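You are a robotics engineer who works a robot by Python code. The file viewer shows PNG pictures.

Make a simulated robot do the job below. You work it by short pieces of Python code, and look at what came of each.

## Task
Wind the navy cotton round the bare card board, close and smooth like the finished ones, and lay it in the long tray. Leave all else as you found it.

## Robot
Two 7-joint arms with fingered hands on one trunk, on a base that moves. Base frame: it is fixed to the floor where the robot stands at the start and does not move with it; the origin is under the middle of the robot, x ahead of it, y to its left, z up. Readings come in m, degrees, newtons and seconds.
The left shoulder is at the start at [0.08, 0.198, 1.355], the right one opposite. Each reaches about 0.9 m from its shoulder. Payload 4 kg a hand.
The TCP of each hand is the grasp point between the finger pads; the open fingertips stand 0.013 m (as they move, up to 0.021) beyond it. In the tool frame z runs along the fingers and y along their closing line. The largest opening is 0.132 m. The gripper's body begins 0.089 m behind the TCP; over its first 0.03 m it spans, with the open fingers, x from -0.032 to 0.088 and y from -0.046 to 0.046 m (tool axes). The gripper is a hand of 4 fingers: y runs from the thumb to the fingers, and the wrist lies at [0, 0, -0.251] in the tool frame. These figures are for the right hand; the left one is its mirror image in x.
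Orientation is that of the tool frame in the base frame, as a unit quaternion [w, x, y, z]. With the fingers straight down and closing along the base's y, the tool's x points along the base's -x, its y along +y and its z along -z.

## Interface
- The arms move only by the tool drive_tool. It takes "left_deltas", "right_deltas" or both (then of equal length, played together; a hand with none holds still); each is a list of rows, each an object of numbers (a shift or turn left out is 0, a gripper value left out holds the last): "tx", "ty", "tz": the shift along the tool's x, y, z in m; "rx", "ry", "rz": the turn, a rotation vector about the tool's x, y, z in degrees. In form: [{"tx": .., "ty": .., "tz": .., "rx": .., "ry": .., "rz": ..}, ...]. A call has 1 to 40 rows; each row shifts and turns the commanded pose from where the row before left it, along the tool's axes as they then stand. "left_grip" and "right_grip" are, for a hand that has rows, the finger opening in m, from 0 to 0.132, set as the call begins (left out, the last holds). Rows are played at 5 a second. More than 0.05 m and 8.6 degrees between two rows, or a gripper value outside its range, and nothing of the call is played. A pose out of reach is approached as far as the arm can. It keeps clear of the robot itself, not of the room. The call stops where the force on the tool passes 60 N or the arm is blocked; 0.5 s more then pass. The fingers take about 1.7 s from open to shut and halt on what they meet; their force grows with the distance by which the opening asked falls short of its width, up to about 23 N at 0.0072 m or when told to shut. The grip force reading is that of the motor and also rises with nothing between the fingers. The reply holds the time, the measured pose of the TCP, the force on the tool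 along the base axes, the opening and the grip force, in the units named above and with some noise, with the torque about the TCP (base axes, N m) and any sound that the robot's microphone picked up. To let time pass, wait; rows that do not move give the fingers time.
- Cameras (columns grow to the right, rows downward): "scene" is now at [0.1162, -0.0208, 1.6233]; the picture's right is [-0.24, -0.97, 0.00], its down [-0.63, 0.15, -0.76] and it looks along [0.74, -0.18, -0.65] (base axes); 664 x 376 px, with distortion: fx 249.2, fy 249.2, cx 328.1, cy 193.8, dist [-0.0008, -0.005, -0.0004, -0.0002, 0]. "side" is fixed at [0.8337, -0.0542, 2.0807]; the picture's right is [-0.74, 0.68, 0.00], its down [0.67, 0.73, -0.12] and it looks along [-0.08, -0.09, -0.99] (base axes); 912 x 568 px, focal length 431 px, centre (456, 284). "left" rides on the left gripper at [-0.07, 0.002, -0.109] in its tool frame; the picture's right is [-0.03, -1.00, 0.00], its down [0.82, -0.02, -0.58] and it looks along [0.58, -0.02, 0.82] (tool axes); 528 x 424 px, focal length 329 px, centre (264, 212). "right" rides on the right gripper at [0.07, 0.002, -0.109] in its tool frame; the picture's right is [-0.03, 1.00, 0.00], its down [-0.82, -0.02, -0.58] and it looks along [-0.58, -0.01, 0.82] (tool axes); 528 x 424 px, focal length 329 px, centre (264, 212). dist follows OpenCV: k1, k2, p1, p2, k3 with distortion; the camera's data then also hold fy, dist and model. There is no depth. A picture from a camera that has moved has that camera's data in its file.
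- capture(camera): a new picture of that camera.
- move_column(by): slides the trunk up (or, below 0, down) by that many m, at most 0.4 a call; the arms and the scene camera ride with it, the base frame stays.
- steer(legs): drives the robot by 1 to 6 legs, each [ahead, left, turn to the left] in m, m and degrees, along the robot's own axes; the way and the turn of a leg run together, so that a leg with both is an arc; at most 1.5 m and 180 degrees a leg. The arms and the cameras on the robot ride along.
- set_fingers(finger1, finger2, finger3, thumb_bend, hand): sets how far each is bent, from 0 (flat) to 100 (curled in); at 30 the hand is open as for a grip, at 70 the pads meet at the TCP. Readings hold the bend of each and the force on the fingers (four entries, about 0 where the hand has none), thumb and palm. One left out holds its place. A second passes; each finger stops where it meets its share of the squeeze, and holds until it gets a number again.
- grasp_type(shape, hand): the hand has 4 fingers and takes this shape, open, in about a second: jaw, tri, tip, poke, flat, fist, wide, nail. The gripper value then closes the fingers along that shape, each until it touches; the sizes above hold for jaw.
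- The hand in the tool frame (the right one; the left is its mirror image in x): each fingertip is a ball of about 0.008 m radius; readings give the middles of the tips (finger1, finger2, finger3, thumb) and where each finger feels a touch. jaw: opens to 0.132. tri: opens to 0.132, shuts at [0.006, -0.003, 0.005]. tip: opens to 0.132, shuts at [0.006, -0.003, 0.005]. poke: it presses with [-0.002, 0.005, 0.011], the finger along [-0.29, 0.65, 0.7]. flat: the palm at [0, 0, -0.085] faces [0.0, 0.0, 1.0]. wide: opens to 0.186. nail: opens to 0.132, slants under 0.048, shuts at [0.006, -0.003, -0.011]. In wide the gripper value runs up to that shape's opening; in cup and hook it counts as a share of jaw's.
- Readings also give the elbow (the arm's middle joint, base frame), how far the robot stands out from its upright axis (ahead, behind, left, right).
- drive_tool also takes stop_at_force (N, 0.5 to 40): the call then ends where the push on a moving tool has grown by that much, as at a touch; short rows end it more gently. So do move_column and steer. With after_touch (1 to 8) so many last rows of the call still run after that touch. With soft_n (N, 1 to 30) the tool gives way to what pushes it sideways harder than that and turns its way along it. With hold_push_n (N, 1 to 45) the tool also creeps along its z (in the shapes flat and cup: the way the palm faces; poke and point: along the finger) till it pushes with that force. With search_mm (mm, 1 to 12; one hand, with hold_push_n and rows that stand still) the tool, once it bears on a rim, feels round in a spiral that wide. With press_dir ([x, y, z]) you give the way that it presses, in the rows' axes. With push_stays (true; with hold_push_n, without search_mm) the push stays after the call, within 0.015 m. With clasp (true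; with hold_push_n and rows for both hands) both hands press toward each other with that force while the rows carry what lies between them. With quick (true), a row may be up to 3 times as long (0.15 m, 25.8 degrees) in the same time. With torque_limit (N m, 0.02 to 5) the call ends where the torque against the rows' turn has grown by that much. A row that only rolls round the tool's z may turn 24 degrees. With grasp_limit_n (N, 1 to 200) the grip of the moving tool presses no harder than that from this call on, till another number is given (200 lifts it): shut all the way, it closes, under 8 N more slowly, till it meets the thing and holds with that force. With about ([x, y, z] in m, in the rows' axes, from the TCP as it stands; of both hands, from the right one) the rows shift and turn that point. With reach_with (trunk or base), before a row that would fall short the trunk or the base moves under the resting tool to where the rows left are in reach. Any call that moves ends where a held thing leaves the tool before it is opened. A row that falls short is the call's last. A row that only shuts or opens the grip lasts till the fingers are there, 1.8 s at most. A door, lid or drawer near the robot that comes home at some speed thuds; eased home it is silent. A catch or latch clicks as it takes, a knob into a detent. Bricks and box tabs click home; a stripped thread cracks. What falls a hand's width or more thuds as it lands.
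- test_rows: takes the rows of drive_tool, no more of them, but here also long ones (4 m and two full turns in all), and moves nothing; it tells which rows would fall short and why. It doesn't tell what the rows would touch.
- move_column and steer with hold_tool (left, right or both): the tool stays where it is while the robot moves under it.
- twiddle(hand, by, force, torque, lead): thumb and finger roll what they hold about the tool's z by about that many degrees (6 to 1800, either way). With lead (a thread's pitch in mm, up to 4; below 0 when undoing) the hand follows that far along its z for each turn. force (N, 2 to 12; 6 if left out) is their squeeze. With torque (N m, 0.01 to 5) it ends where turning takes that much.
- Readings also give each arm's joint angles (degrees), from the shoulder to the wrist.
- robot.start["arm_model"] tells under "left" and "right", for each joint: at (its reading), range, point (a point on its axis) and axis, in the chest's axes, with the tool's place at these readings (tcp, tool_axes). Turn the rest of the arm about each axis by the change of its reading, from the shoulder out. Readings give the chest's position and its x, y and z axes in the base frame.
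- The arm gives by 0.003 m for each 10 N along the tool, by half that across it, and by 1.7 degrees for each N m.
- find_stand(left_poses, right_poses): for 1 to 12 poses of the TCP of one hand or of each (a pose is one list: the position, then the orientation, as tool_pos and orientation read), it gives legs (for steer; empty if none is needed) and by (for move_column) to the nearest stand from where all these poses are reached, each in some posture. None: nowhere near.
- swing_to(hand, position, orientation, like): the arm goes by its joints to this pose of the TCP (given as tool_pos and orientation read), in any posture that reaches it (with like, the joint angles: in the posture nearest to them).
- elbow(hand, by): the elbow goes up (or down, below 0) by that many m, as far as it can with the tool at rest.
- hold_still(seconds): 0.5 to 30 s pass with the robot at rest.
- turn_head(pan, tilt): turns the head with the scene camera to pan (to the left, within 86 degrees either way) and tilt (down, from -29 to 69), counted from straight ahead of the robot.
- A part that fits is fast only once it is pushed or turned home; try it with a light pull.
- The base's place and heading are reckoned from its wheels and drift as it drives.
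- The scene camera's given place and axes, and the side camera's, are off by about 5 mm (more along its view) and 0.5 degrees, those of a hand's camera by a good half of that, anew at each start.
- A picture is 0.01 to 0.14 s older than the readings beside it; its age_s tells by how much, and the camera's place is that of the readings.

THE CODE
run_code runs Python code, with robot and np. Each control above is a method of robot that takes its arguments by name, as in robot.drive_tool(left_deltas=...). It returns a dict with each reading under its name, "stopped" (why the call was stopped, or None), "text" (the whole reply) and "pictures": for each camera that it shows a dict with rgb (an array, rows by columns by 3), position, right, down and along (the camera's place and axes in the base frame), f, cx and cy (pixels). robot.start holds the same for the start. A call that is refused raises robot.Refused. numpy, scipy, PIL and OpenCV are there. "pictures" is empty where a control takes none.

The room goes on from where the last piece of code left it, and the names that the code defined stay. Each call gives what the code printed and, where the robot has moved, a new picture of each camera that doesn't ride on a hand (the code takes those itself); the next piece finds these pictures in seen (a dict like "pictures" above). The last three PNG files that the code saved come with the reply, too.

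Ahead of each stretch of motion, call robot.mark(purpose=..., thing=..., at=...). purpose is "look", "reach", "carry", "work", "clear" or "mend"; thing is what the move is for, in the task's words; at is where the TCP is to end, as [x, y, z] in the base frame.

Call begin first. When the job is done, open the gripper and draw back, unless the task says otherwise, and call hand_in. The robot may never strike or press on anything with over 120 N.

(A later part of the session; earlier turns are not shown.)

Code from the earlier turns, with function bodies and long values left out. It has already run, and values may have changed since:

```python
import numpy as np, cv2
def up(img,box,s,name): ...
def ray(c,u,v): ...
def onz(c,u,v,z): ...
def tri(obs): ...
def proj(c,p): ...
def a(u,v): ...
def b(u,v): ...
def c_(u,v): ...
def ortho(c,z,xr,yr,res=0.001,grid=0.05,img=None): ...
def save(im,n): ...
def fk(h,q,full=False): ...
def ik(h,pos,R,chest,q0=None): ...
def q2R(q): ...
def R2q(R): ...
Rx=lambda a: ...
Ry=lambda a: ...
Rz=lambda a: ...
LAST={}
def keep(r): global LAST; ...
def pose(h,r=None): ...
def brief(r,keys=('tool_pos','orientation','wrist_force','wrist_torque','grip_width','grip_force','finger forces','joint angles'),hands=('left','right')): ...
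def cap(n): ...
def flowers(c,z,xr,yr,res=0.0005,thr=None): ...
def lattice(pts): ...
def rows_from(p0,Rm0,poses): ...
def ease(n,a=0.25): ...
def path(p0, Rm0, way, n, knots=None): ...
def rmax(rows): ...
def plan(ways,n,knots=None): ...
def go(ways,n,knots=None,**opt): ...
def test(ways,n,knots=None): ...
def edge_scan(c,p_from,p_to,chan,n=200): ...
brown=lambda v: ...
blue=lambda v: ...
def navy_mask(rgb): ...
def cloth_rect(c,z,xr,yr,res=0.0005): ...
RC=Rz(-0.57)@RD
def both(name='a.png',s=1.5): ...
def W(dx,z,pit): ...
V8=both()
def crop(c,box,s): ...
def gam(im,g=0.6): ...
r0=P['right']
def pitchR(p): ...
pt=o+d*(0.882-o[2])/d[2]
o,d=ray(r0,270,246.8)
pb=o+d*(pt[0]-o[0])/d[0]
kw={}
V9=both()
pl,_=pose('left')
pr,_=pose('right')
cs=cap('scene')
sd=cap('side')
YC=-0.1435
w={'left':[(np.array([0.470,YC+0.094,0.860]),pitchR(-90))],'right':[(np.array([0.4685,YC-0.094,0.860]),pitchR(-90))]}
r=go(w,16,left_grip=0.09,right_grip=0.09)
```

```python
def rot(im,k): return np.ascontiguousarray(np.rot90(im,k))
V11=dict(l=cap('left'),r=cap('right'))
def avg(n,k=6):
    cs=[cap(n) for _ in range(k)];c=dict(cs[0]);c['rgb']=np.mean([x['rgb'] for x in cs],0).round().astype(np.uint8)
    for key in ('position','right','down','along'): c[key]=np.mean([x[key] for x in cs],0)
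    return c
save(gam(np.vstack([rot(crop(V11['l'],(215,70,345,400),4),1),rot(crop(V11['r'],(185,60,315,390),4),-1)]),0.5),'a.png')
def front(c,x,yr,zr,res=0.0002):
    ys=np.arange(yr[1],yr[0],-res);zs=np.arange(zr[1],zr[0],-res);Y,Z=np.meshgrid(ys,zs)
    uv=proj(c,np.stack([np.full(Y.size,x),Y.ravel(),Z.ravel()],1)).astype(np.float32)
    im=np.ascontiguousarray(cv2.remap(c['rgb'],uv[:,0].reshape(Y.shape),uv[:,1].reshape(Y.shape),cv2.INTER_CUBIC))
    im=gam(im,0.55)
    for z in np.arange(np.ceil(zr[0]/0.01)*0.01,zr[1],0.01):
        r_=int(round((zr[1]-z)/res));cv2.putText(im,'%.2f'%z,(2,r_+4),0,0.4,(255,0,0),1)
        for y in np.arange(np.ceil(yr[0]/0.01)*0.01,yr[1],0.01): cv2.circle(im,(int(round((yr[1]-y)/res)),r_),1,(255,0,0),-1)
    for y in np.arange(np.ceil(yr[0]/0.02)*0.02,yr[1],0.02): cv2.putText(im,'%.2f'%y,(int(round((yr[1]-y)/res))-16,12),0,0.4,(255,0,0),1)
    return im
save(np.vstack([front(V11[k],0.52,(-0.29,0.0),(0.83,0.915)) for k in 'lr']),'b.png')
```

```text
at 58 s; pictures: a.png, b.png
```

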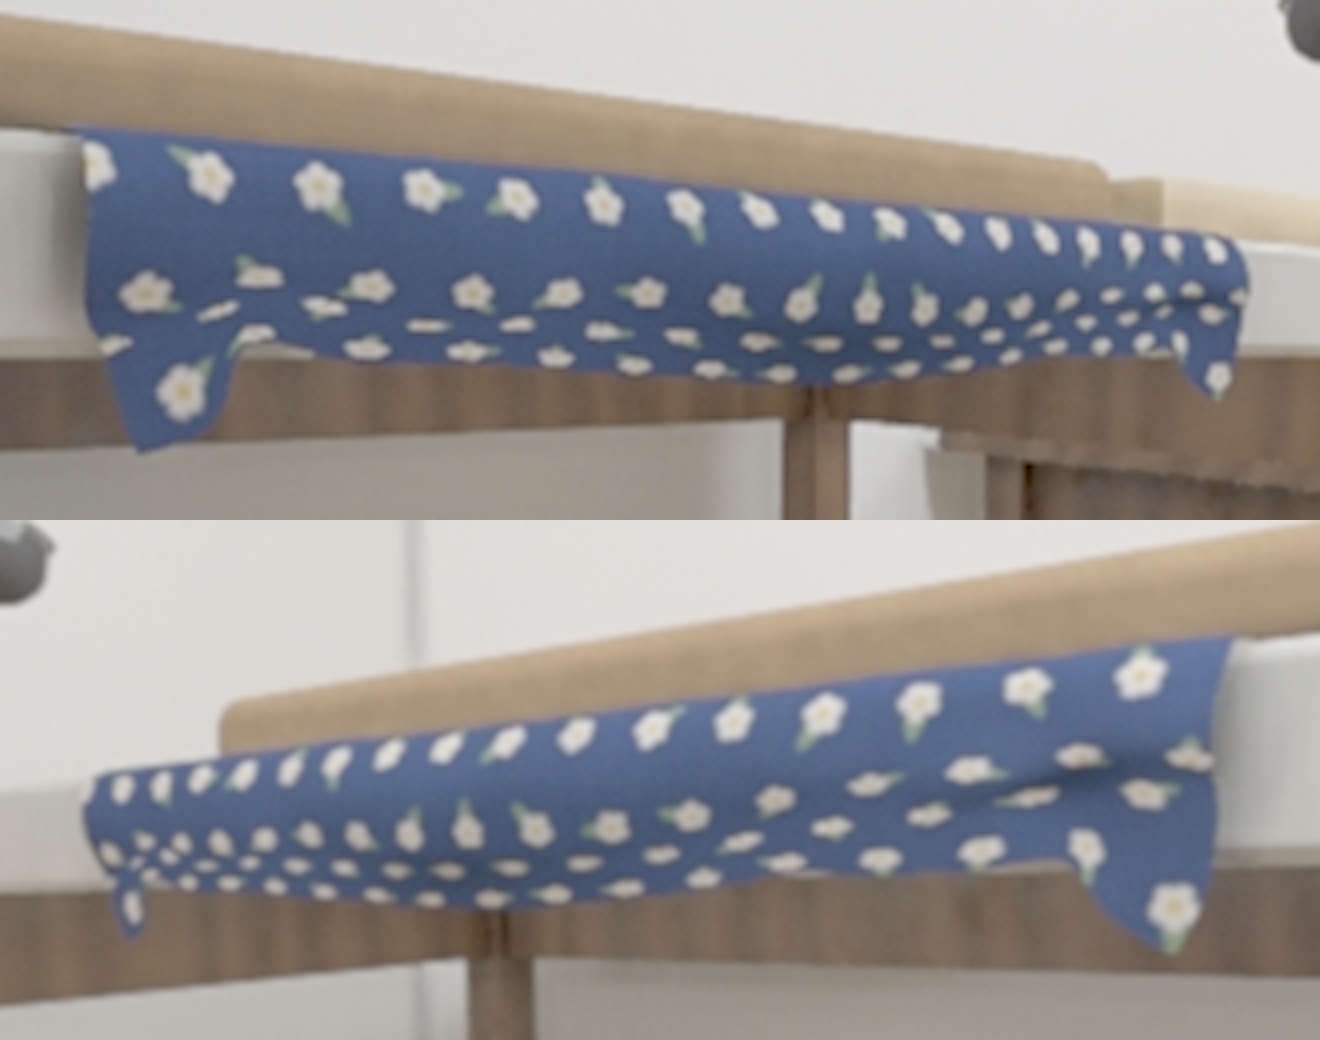

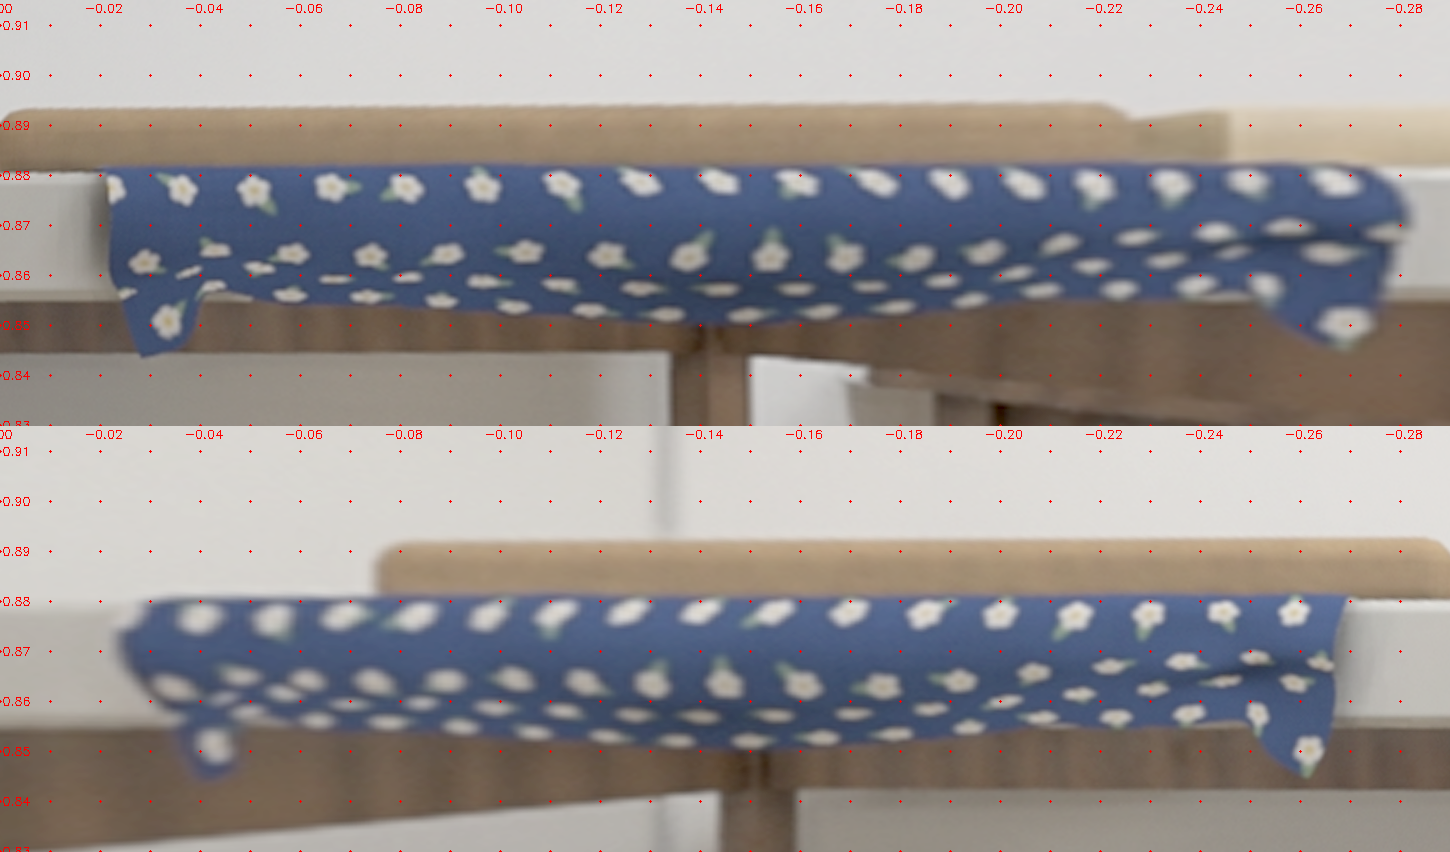

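```python
def cam_tool(c,p,R):
    d=dict(c);d['position']=R.T@(np.array(c['position'])-p)
    for k in ('right','down','along'): d[k]=R.T@np.array(c[k])
    return d
ct=cam_tool(V11['l'],*pose('left'));print({k:ct[k] for k in ('position','right','down','along')})
CT={'left':ct,'right':cam_tool(V11['r'],*pose('right'))}
def onx(c,u,v,x):
    o,d=ray(c,u,v);return o+d*(x-o[0])/d[0]
# camera-side view of the finger plane
def fingerview(img,xp):
    res=0.0002;ys=np.arange(0.10,-0.10,-res);zs=np.arange(0.025,-0.075,-res);Y,Z=np.meshgrid(ys,zs)
    uv=proj(ct,np.stack([np.full(Y.size,xp),Y.ravel(),Z.ravel()],1)).astype(np.float32)
    im=gam(np.ascontiguousarray(cv2.remap(img,uv[:,0].reshape(Y.shape),uv[:,1].reshape(Y.shape),cv2.INTER_CUBIC)),0.5)
    for z in np.arange(-0.07,0.021,0.01):
        r_=int(round((0.025-z)/res));cv2.putText(im,'%.2f'%z,(2,r_+4),0,0.4,(255,0,0),1)
        for y in np.arange(-0.09,0.1,0.01): cv2.circle(im,(int(round((0.1-y)/res)),r_),1,(255,0,0),-1)
    for y in np.arange(-0.08,0.1,0.02): cv2.putText(im,'%.2f'%y,(int(round((0.1-y)/res))-16,12),0,0.4,(255,0,0),1)
    return im
for nm,pts in (('0.132',[(98,222,'tip'),(33,232,'k1')]),('0.09',[(187,222,'tip'),(103,227,'k1'),(5,318,'k2')]),('0.025',[(322,227,'tip'),(231,221,'k1'),(96,302,'k2')]),('0',[(380,222,'tip'),(297,217,'k1'),(183,293,'k2')])):
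    print(nm,[(n,onx(ct,u/1.5-.17,v/1.5-.17,-0.018 if n=='tip' else -0.029)) for u,v,n in pts])
save(np.vstack([fingerview(V11['l']['rgb'],-0.02),fingerview(V8['l']['rgb'],-0.02)]),'a.png')
```

```text
{'position': array([-0.071 ,  0.0029, -0.1082]), 'right': array([-0.0249, -0.9997, -0.0025]), 'down': array([ 0.8163, -0.0189, -0.5774]), 'along': array([ 0.5772, -0.0165,  0.8165])}
0.132 [('tip', array([-0.018 ,  0.0753,  0.0057])), ('k1', array([-0.029 ,  0.07  , -0.0229]))]
0.09 [('tip', array([-0.018 ,  0.0538,  0.0069])), ('k1', array([-0.029 ,  0.0583, -0.0201])), ('k2', array([-0.029 ,  0.0575, -0.0506]))]
0.025 [('tip', array([-0.018 ,  0.0198,  0.0057])), ('k1', array([-0.029 ,  0.0347, -0.0161])), ('k2', array([-0.029 ,  0.0469, -0.046 ]))]
0 [('tip', array([-0.018 ,  0.0054,  0.0094])), ('k1', array([-0.029 ,  0.022 , -0.0134])), ('k2', array([-0.029 ,  0.0349, -0.0431]))]
at 58 s; pictures: a.png
```

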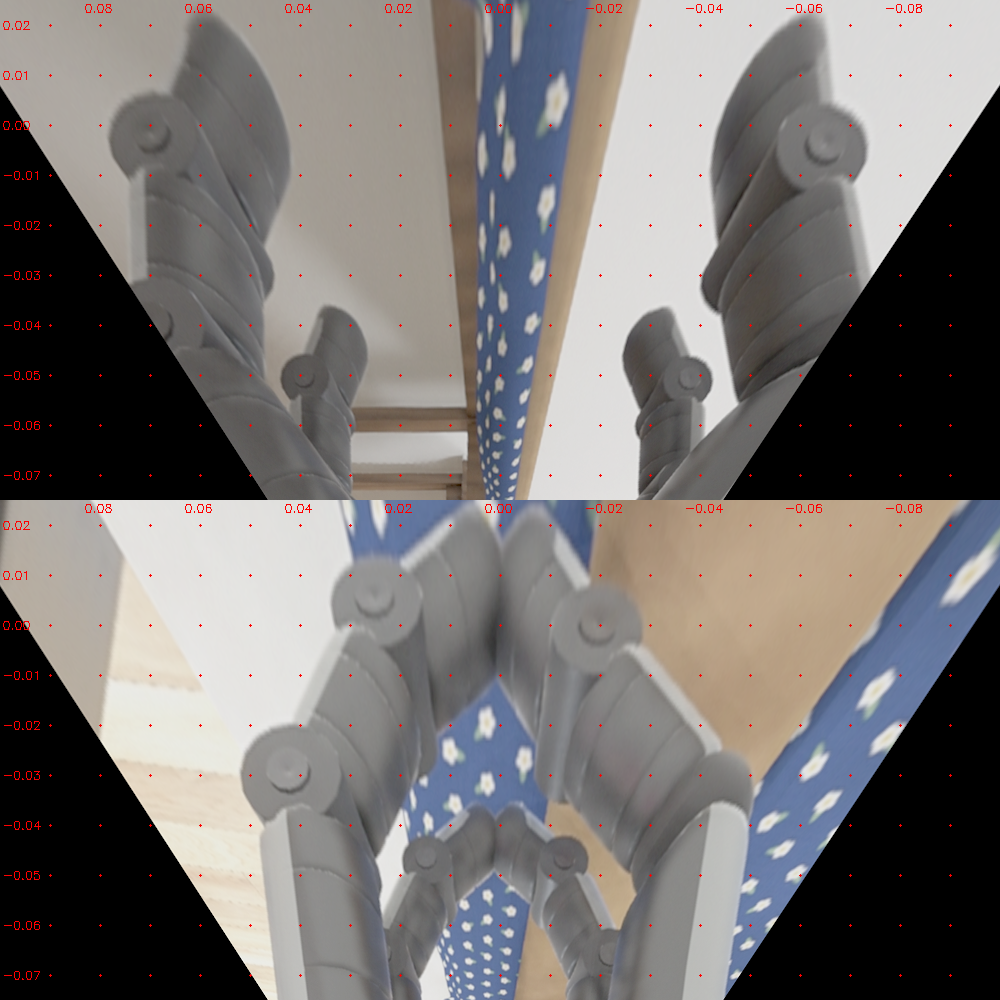

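```python
YL,YR=-0.1445+0.094,-0.1445-0.094
H=pitchR(-90)
robot.mark(purpose='reach',thing='navy cotton',at=[0.542,YL,0.845])
r=go({'left':[(np.array([0.52,YL,0.856]),H),(np.array([0.5425,YL,0.849]),H)],'right':[(np.array([0.518,YR,0.856]),H),(np.array([0.540,YR,0.849]),H)]},8,left_grip=0.076,right_grip=0.076);brief(r);print(r['left_fingertips'],r['right_fingertips'])
V12=both('b.png')
```

```text
t 60.0 stopped None base [0.0539, -0.1472, 0.2] chest [0.0564, -0.1481, 1.3554] out [0.504, 0.275, 0.306, 0.31]
  left {'tool_pos': [0.5441, -0.0492, 0.8462], 'orientation': [0.504, -0.496, 0.502, -0.499], 'wrist_force': [0.3, -0.1, -0.7], 'wrist_torque': [0.03, 0.0, -0.04], 'grip_width': 0.076, 'grip_force': 0.0, 'finger forces': [0.0, 0.0, 0.1, 0.0, 0.0, 0.1], 'joint angles': [-32.8, -15.9, -2.9, 80.1, 39.9, 49.5, 122.1]}
  right {'tool_pos': [0.5414, -0.2392, 0.8491], 'orientation': [0.501, -0.497, 0.504, -0.498], 'wrist_force': [-1.2, -0.8, 0.3], 'wrist_torque': [0.0, 0.01, 0.01], 'grip_width': 0.0752, 'grip_force': 0.1, 'finger forces': [0.0, 0.1, 0.0, 0.1, 0.0, 0.1], 'joint angles': [-34.8, -21.1, 7.6, 74.7, 42.3, 51.5, 120.5]}
[[-0.0185, 0.0454, 0.006], [0.0182, 0.0464, 0.0061], [0.0179, -0.0458, 0.004], [-0.0176, -0.0463, 0.0054]] [[0.0176, 0.0453, 0.0047], [-0.018, 0.0453, 0.0049], [-0.0187, -0.0458, 0.0051], [0.0178, -0.0457, 0.0052]]
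at 60 s; pictures: scene, side, b.png
```

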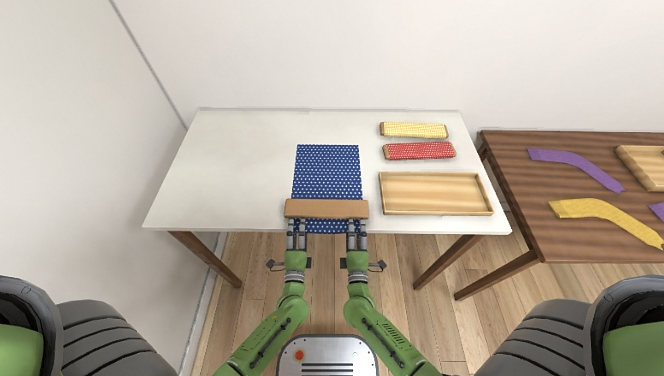

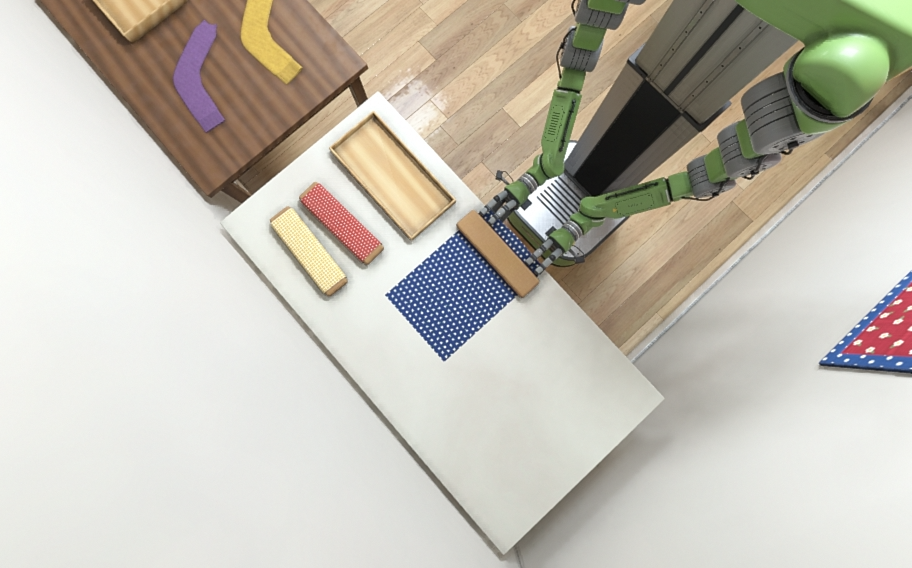

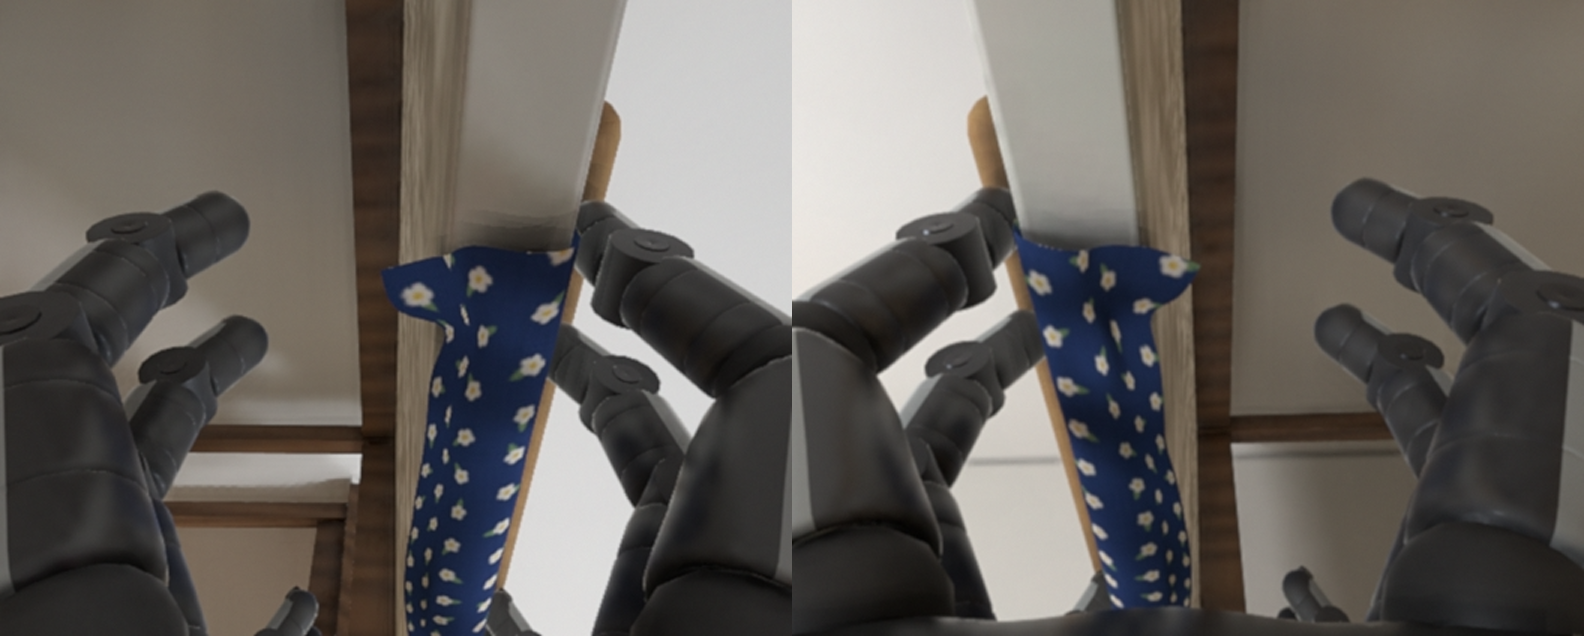

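```python
robot.mark(purpose='work',thing='navy cotton',at=[0.522,YL,0.843])
D=0.0215
e=np.diff(np.r_[0,ease(5)])
rows=[{}]*6+[{'tz':-float(D*a)} for a in e]
r=keep(robot.drive_tool(left_deltas=rows,right_deltas=rows,hold_push_n=3.5,press_dir=[0,1,0]));brief(r)
V13=both()
save(np.vstack([front(V13[k],0.521,(-0.29,0.0),(0.81,0.905)) for k in 'lr']),'b.png')
```

```text
t 62.7 stopped None base [0.0539, -0.1472, 0.2] chest [0.0555, -0.1483, 1.3555] out [0.483, 0.275, 0.318, 0.32]
  left {'tool_pos': [0.5225, -0.0495, 0.8407], 'orientation': [0.504, -0.496, 0.501, -0.5], 'wrist_force': [0.2, -0.7, 4.6], 'wrist_torque': [0.03, 0.04, -0.01], 'grip_width': 0.0773, 'grip_force': 0.0, 'finger forces': [0.0, 0.1, 0.1, 0.0, 0.1, 0.0], 'joint angles': [-36.5, -17.4, -3.4, 80.0, 40.6, 54.1, 120.4]}
  right {'tool_pos': [0.5202, -0.2384, 0.8405], 'orientation': [0.501, -0.496, 0.504, -0.499], 'wrist_force': [0.7, 0.0, 4.7], 'wrist_torque': [-0.05, 0.04, 0.0], 'grip_width': 0.0763, 'grip_force': 0.1, 'finger forces': [0.1, 0.1, 0.2, 0.0, 0.3, 0.1], 'joint angles': [-39.0, -22.1, 6.7, 74.2, 42.7, 56.8, 119.1]}
  right_touch [None, None, None, [0.0191, -0.0399, 0.0052]]
at 63 s; pictures: scene, side, a.png, b.png
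```

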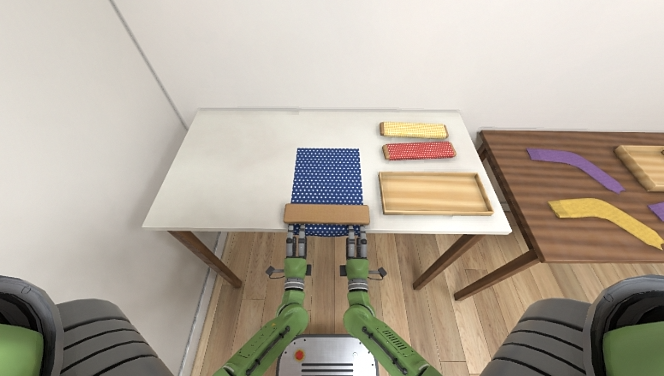

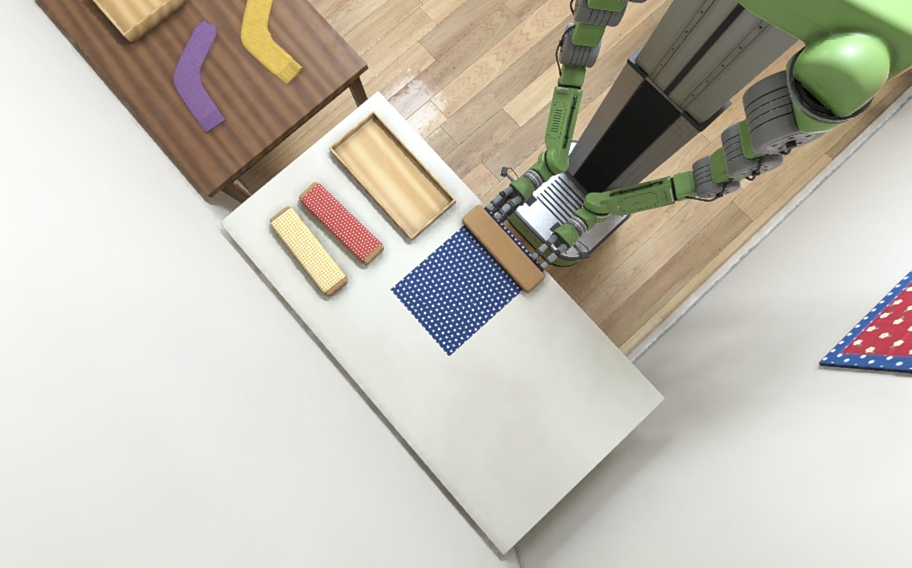

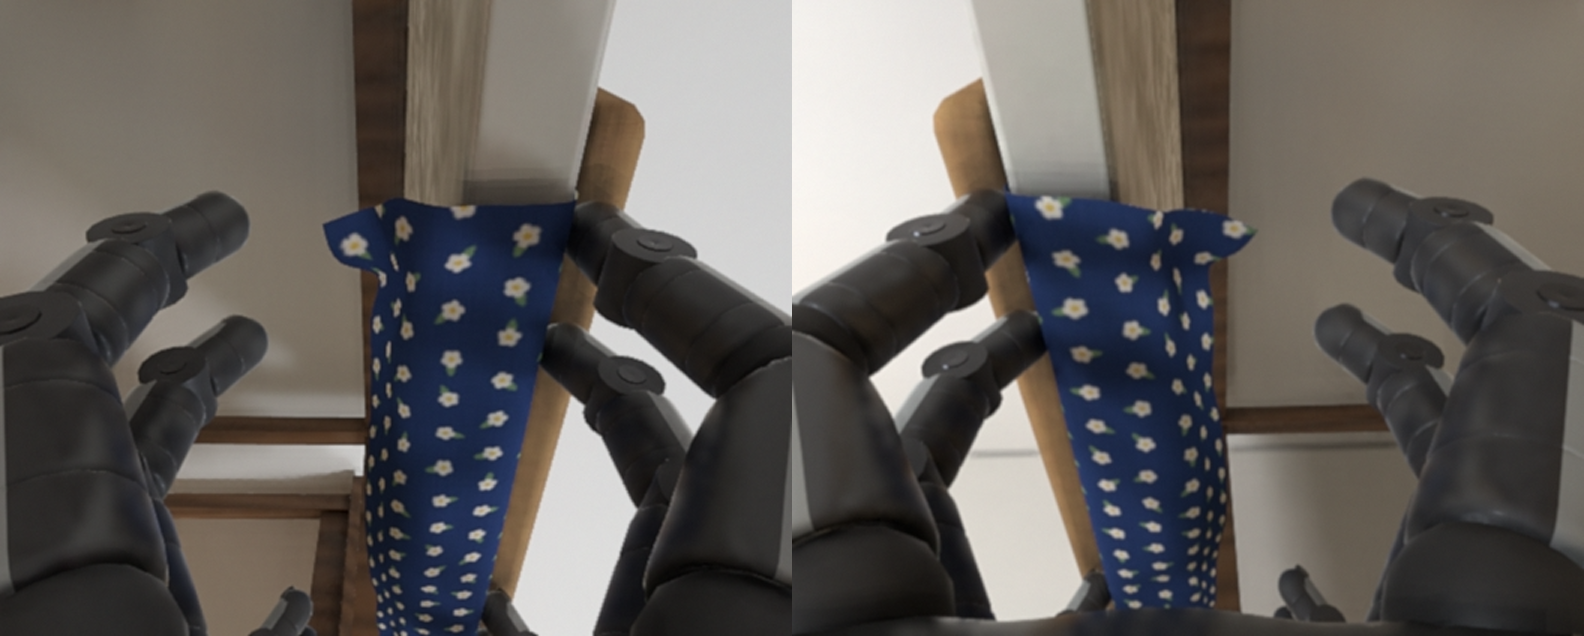

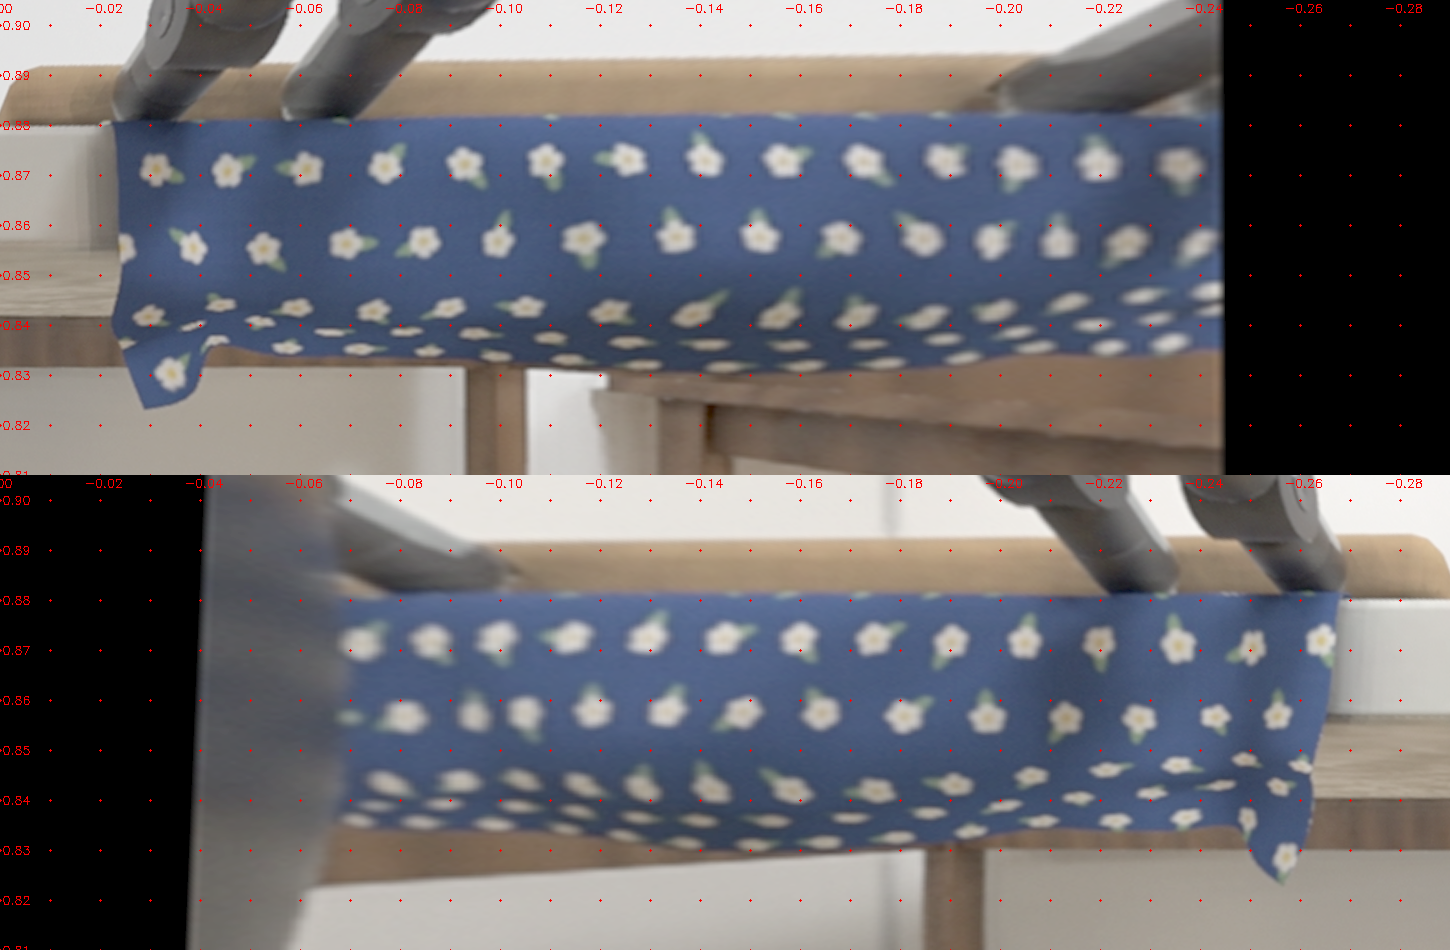

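```python
robot.mark(purpose='reach',thing='navy cotton',at=[0.492,-0.056,0.908])
YL,YR=-0.1445+0.089,-0.1445-0.089
pts=[(0.5265,0.806,0.4),(0.547,0.813,1),(0.545,0.828,1),(0.530,0.8405,1),(0.512,0.8455,1),(0.498,0.856,1)]
w={}
for h,Y,dx in (('left',YL,0),('right',YR,-0.002)):
    p0,_=pose(h)
    w[h]=[(np.array([x-0.005+dx,p0[1]+(Y-p0[1])*f,z+0.051]),H) for x,z,f in pts]
r=go(w,18,left_grip=0.086,right_grip=0.086);brief(r);print(r['left_fingertips'],r['right_fingertips'])
V14=both()
save(gam(np.hstack([rot(crop(V14['l'],(60,80,300,424),3),1),rot(crop(V14['r'],(228,70,468,414),3),-1)]),0.55)[:,::1],'b.png')
```

```text
t 67.1 stopped None base [0.0539, -0.1472, 0.2] chest [0.0557, -0.1482, 1.3554] out [0.453, 0.275, 0.362, 0.364]
  left {'tool_pos': [0.4929, -0.0544, 0.9061], 'orientation': [0.501, -0.498, 0.503, -0.497], 'wrist_force': [-0.5, 0.6, 0.3], 'wrist_torque': [-0.01, 0.03, -0.01], 'grip_width': 0.0848, 'grip_force': 0.1, 'finger forces': [0.0, 0.0, 0.1, 0.0, 0.0, 0.0], 'joint angles': [-45.1, -29.5, 3.0, 96.5, 56.2, 56.3, 101.6]}
  right {'tool_pos': [0.4902, -0.2354, 0.9067], 'orientation': [0.503, -0.5, 0.503, -0.494], 'wrist_force': [0.2, 0.4, 0.2], 'wrist_torque': [-0.03, -0.02, -0.04], 'grip_width': 0.0849, 'grip_force': 0.0, 'finger forces': [0.1, 0.0, 0.0, 0.0, 0.0, 0.1], 'joint angles': [-46.8, -35.3, 14.4, 90.0, 56.0, 58.5, 102.5]}
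[[-0.0176, 0.0498, 0.0056], [0.018, 0.0494, 0.0059], [0.0183, -0.0503, 0.0052], [-0.018, -0.0508, 0.0047]] [[0.0176, 0.0503, 0.0044], [-0.0179, 0.0514, 0.0047], [-0.018, -0.0508, 0.0048], [0.0175, -0.0506, 0.0061]]
at 67 s; pictures: scene, side, a.png
```

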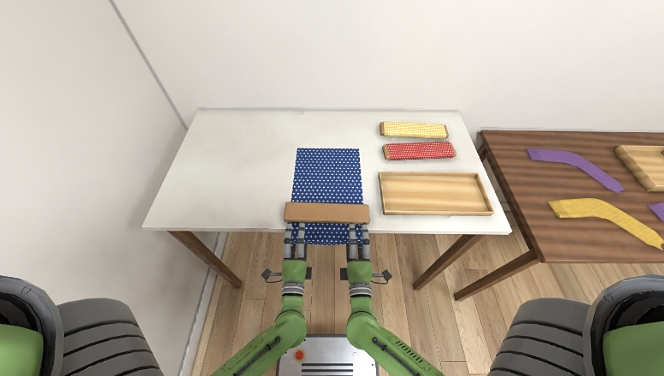

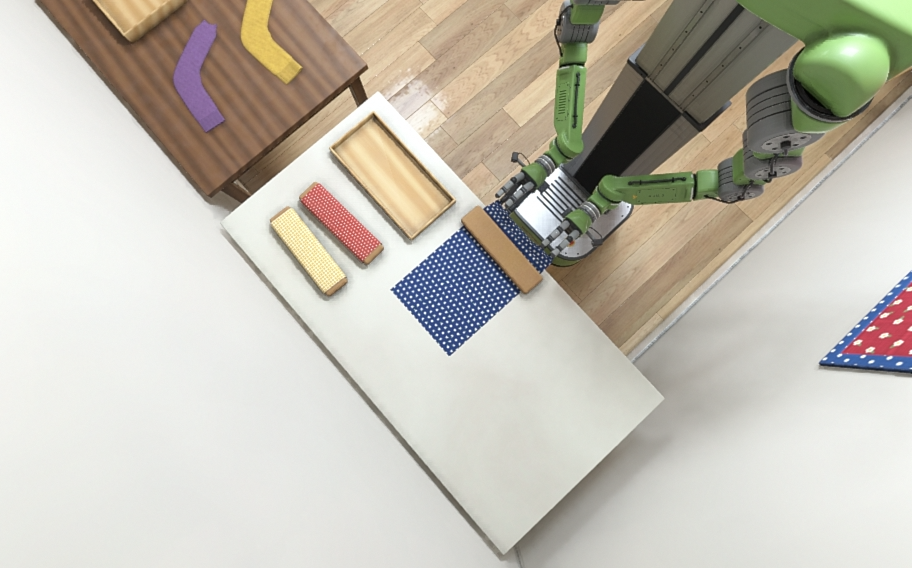

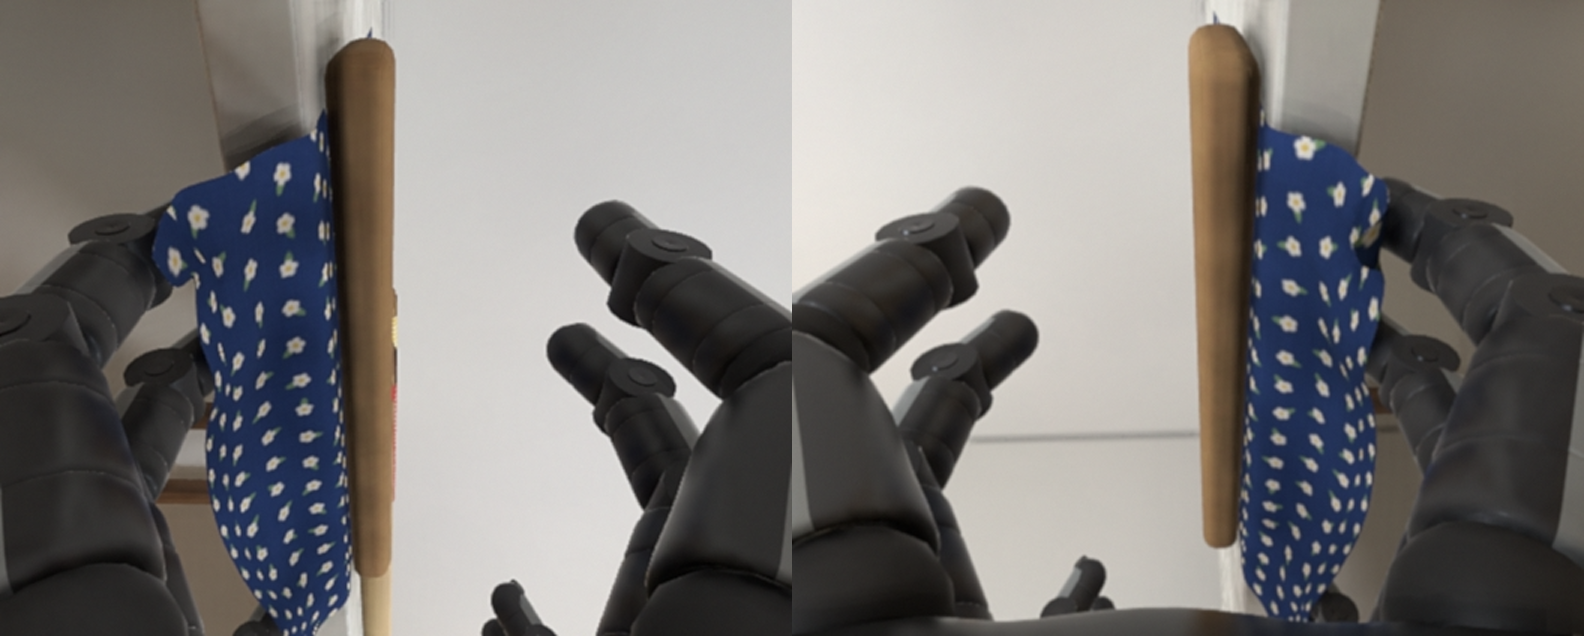

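```python
for h,k,sg,pp in (('left','l',-1,[(196,285),(200,330),(213,385),(207,430)]),('right','r',1,[(1378-792,270),(1383-792,310),(1370-792,355),(1376-792,420)])):
    c=CT[h]
    for u,v in pp:
        o,d=ray(c,u/1.5,v/1.5);print(h,(u,v),o+d*(0.042-o[1])/d[1])
def tipmark(c,h,r):
    im=gam(cv2.resize(c['rgb'],None,fx=3,fy=3,interpolation=cv2.INTER_CUBIC),0.55)
    T=np.array(r[h+'_fingertips']);uv=proj(CT[h],T)
    for t,(u,v) in zip(T,uv):
        dist=np.linalg.norm(t-CT[h]['position']);cv2.circle(im,(int(u*3+1),int(v*3+1)),int(3*329*0.008/dist),(255,0,0),1)
    return im
save(np.hstack([tipmark(V14['l'],'left',LAST)[150:1100,100:850],tipmark(V14['r'],'right',LAST)[150:1100,750:1500]]),'a.png')
cs=cap('scene');save(gam(crop(cs,(275,190,385,265),12)),'b.png')
```

```text
left (196, 285) [-0.0176  0.042  -0.0224]
left (200, 330) [-0.0086  0.042  -0.0256]
left (213, 385) [ 0.0065  0.042  -0.026 ]
left (207, 430) [ 0.0124  0.042  -0.0341]
right (586, 270) [ 0.0172  0.042  -0.0163]
right (591, 310) [ 0.0116  0.042  -0.0232]
right (578, 355) [-0.0013  0.042  -0.0223]
right (584, 420) [-0.011   0.042  -0.0327]
at 67 s; pictures: a.png, b.png
```

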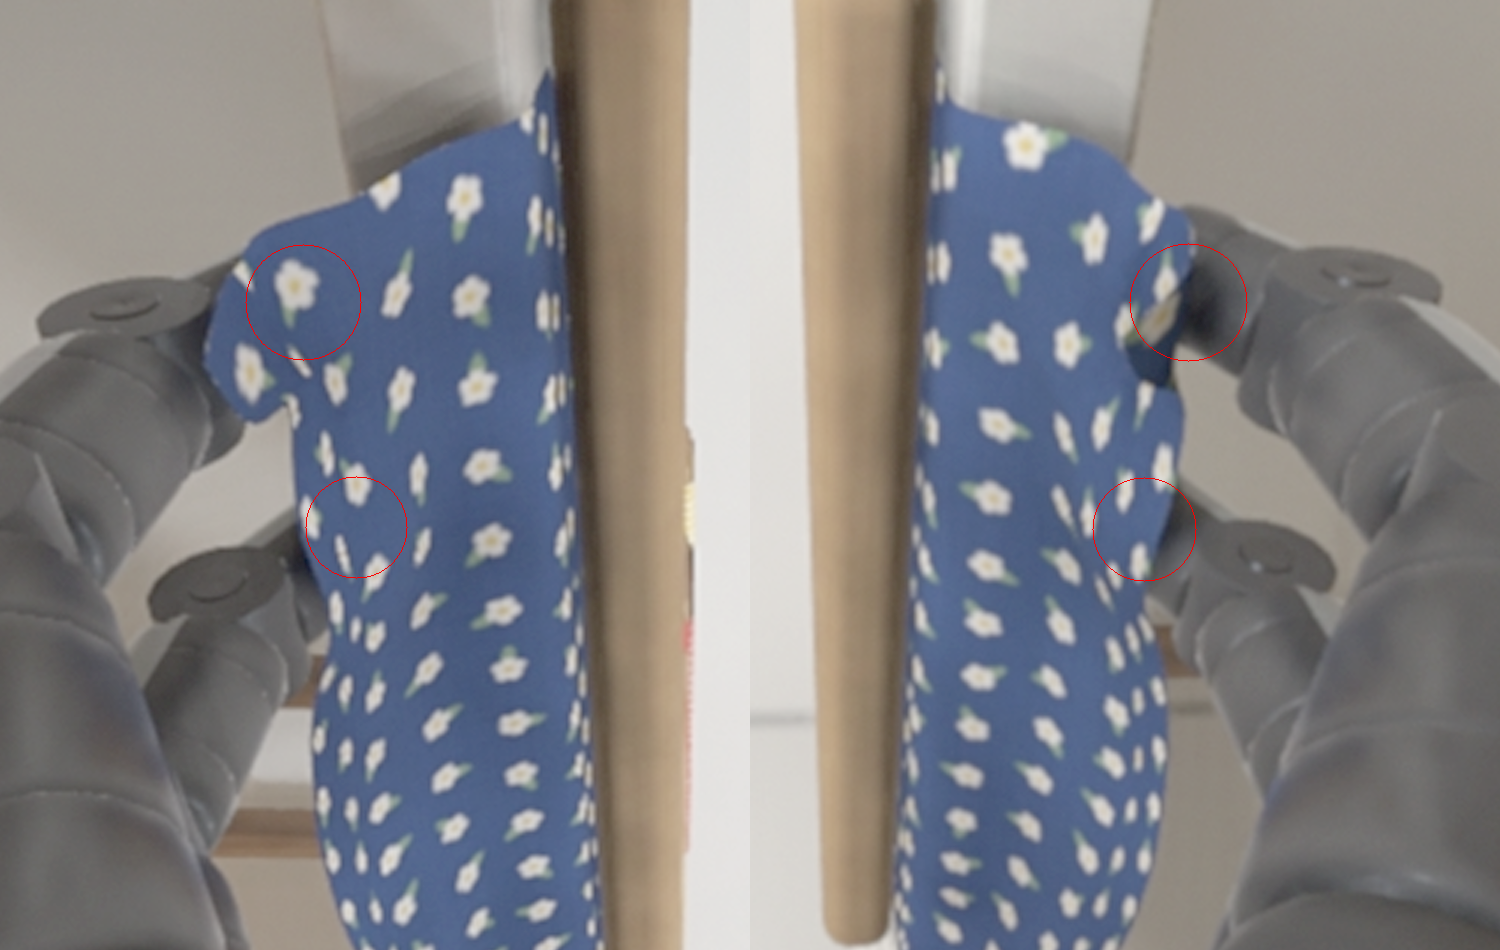

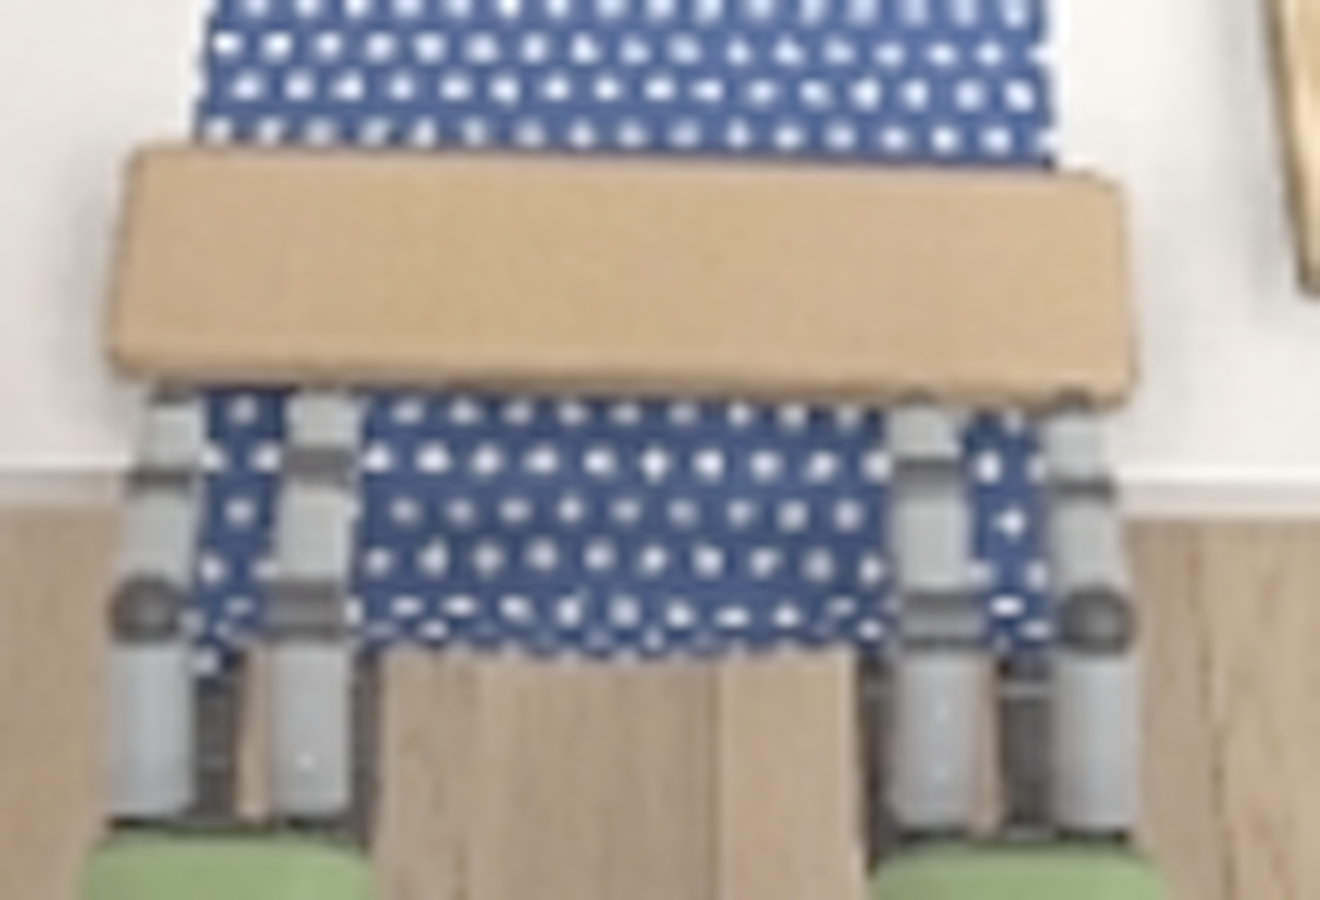

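```python
pl,_=pose('left');pr,_=pose('right')
r=go({'left':[(pl+[-0.011,0,0.005],H)],'right':[(pr+[-0.008,0.001,0.005],H)]},3);brief(r)
V15=both('b.png')
save(np.hstack([tipmark(V15['l'],'left',LAST)[150:1100,100:850],tipmark(V15['r'],'right',LAST)[150:1100,750:1500]]),'a.png')
cs=cap('scene');save(gam(crop(cs,(275,190,385,265),12)),'c.png')
```

```text
t 68.1 stopped None base [0.0539, -0.1472, 0.2] chest [0.0556, -0.1481, 1.3554] out [0.442, 0.275, 0.373, 0.371]
  left {'tool_pos': [0.4827, -0.0546, 0.9126], 'orientation': [0.502, -0.498, 0.503, -0.497], 'wrist_force': [-0.3, -0.2, 0.5], 'wrist_torque': [0.05, 0.02, 0.0], 'grip_width': 0.0848, 'grip_force': 0.1, 'finger forces': [0.0, 0.0, 0.0, 0.0, 0.0, 0.0], 'joint angles': [-48.1, -31.3, 3.5, 98.4, 57.5, 59.3, 98.8]}
  right {'tool_pos': [0.4815, -0.2341, 0.9112], 'orientation': [0.503, -0.495, 0.503, -0.499], 'wrist_force': [0.1, 0.0, 0.2], 'wrist_torque': [0.0, 0.01, -0.02], 'grip_width': 0.0849, 'grip_force': 0.1, 'finger forces': [0.0, 0.0, 0.0, 0.1, 0.1, 0.0], 'joint angles': [-50.1, -36.2, 14.7, 90.8, 56.6, 62.7, 99.9]}
at 68 s; pictures: scene, side, b.png, a.png, c.png
```

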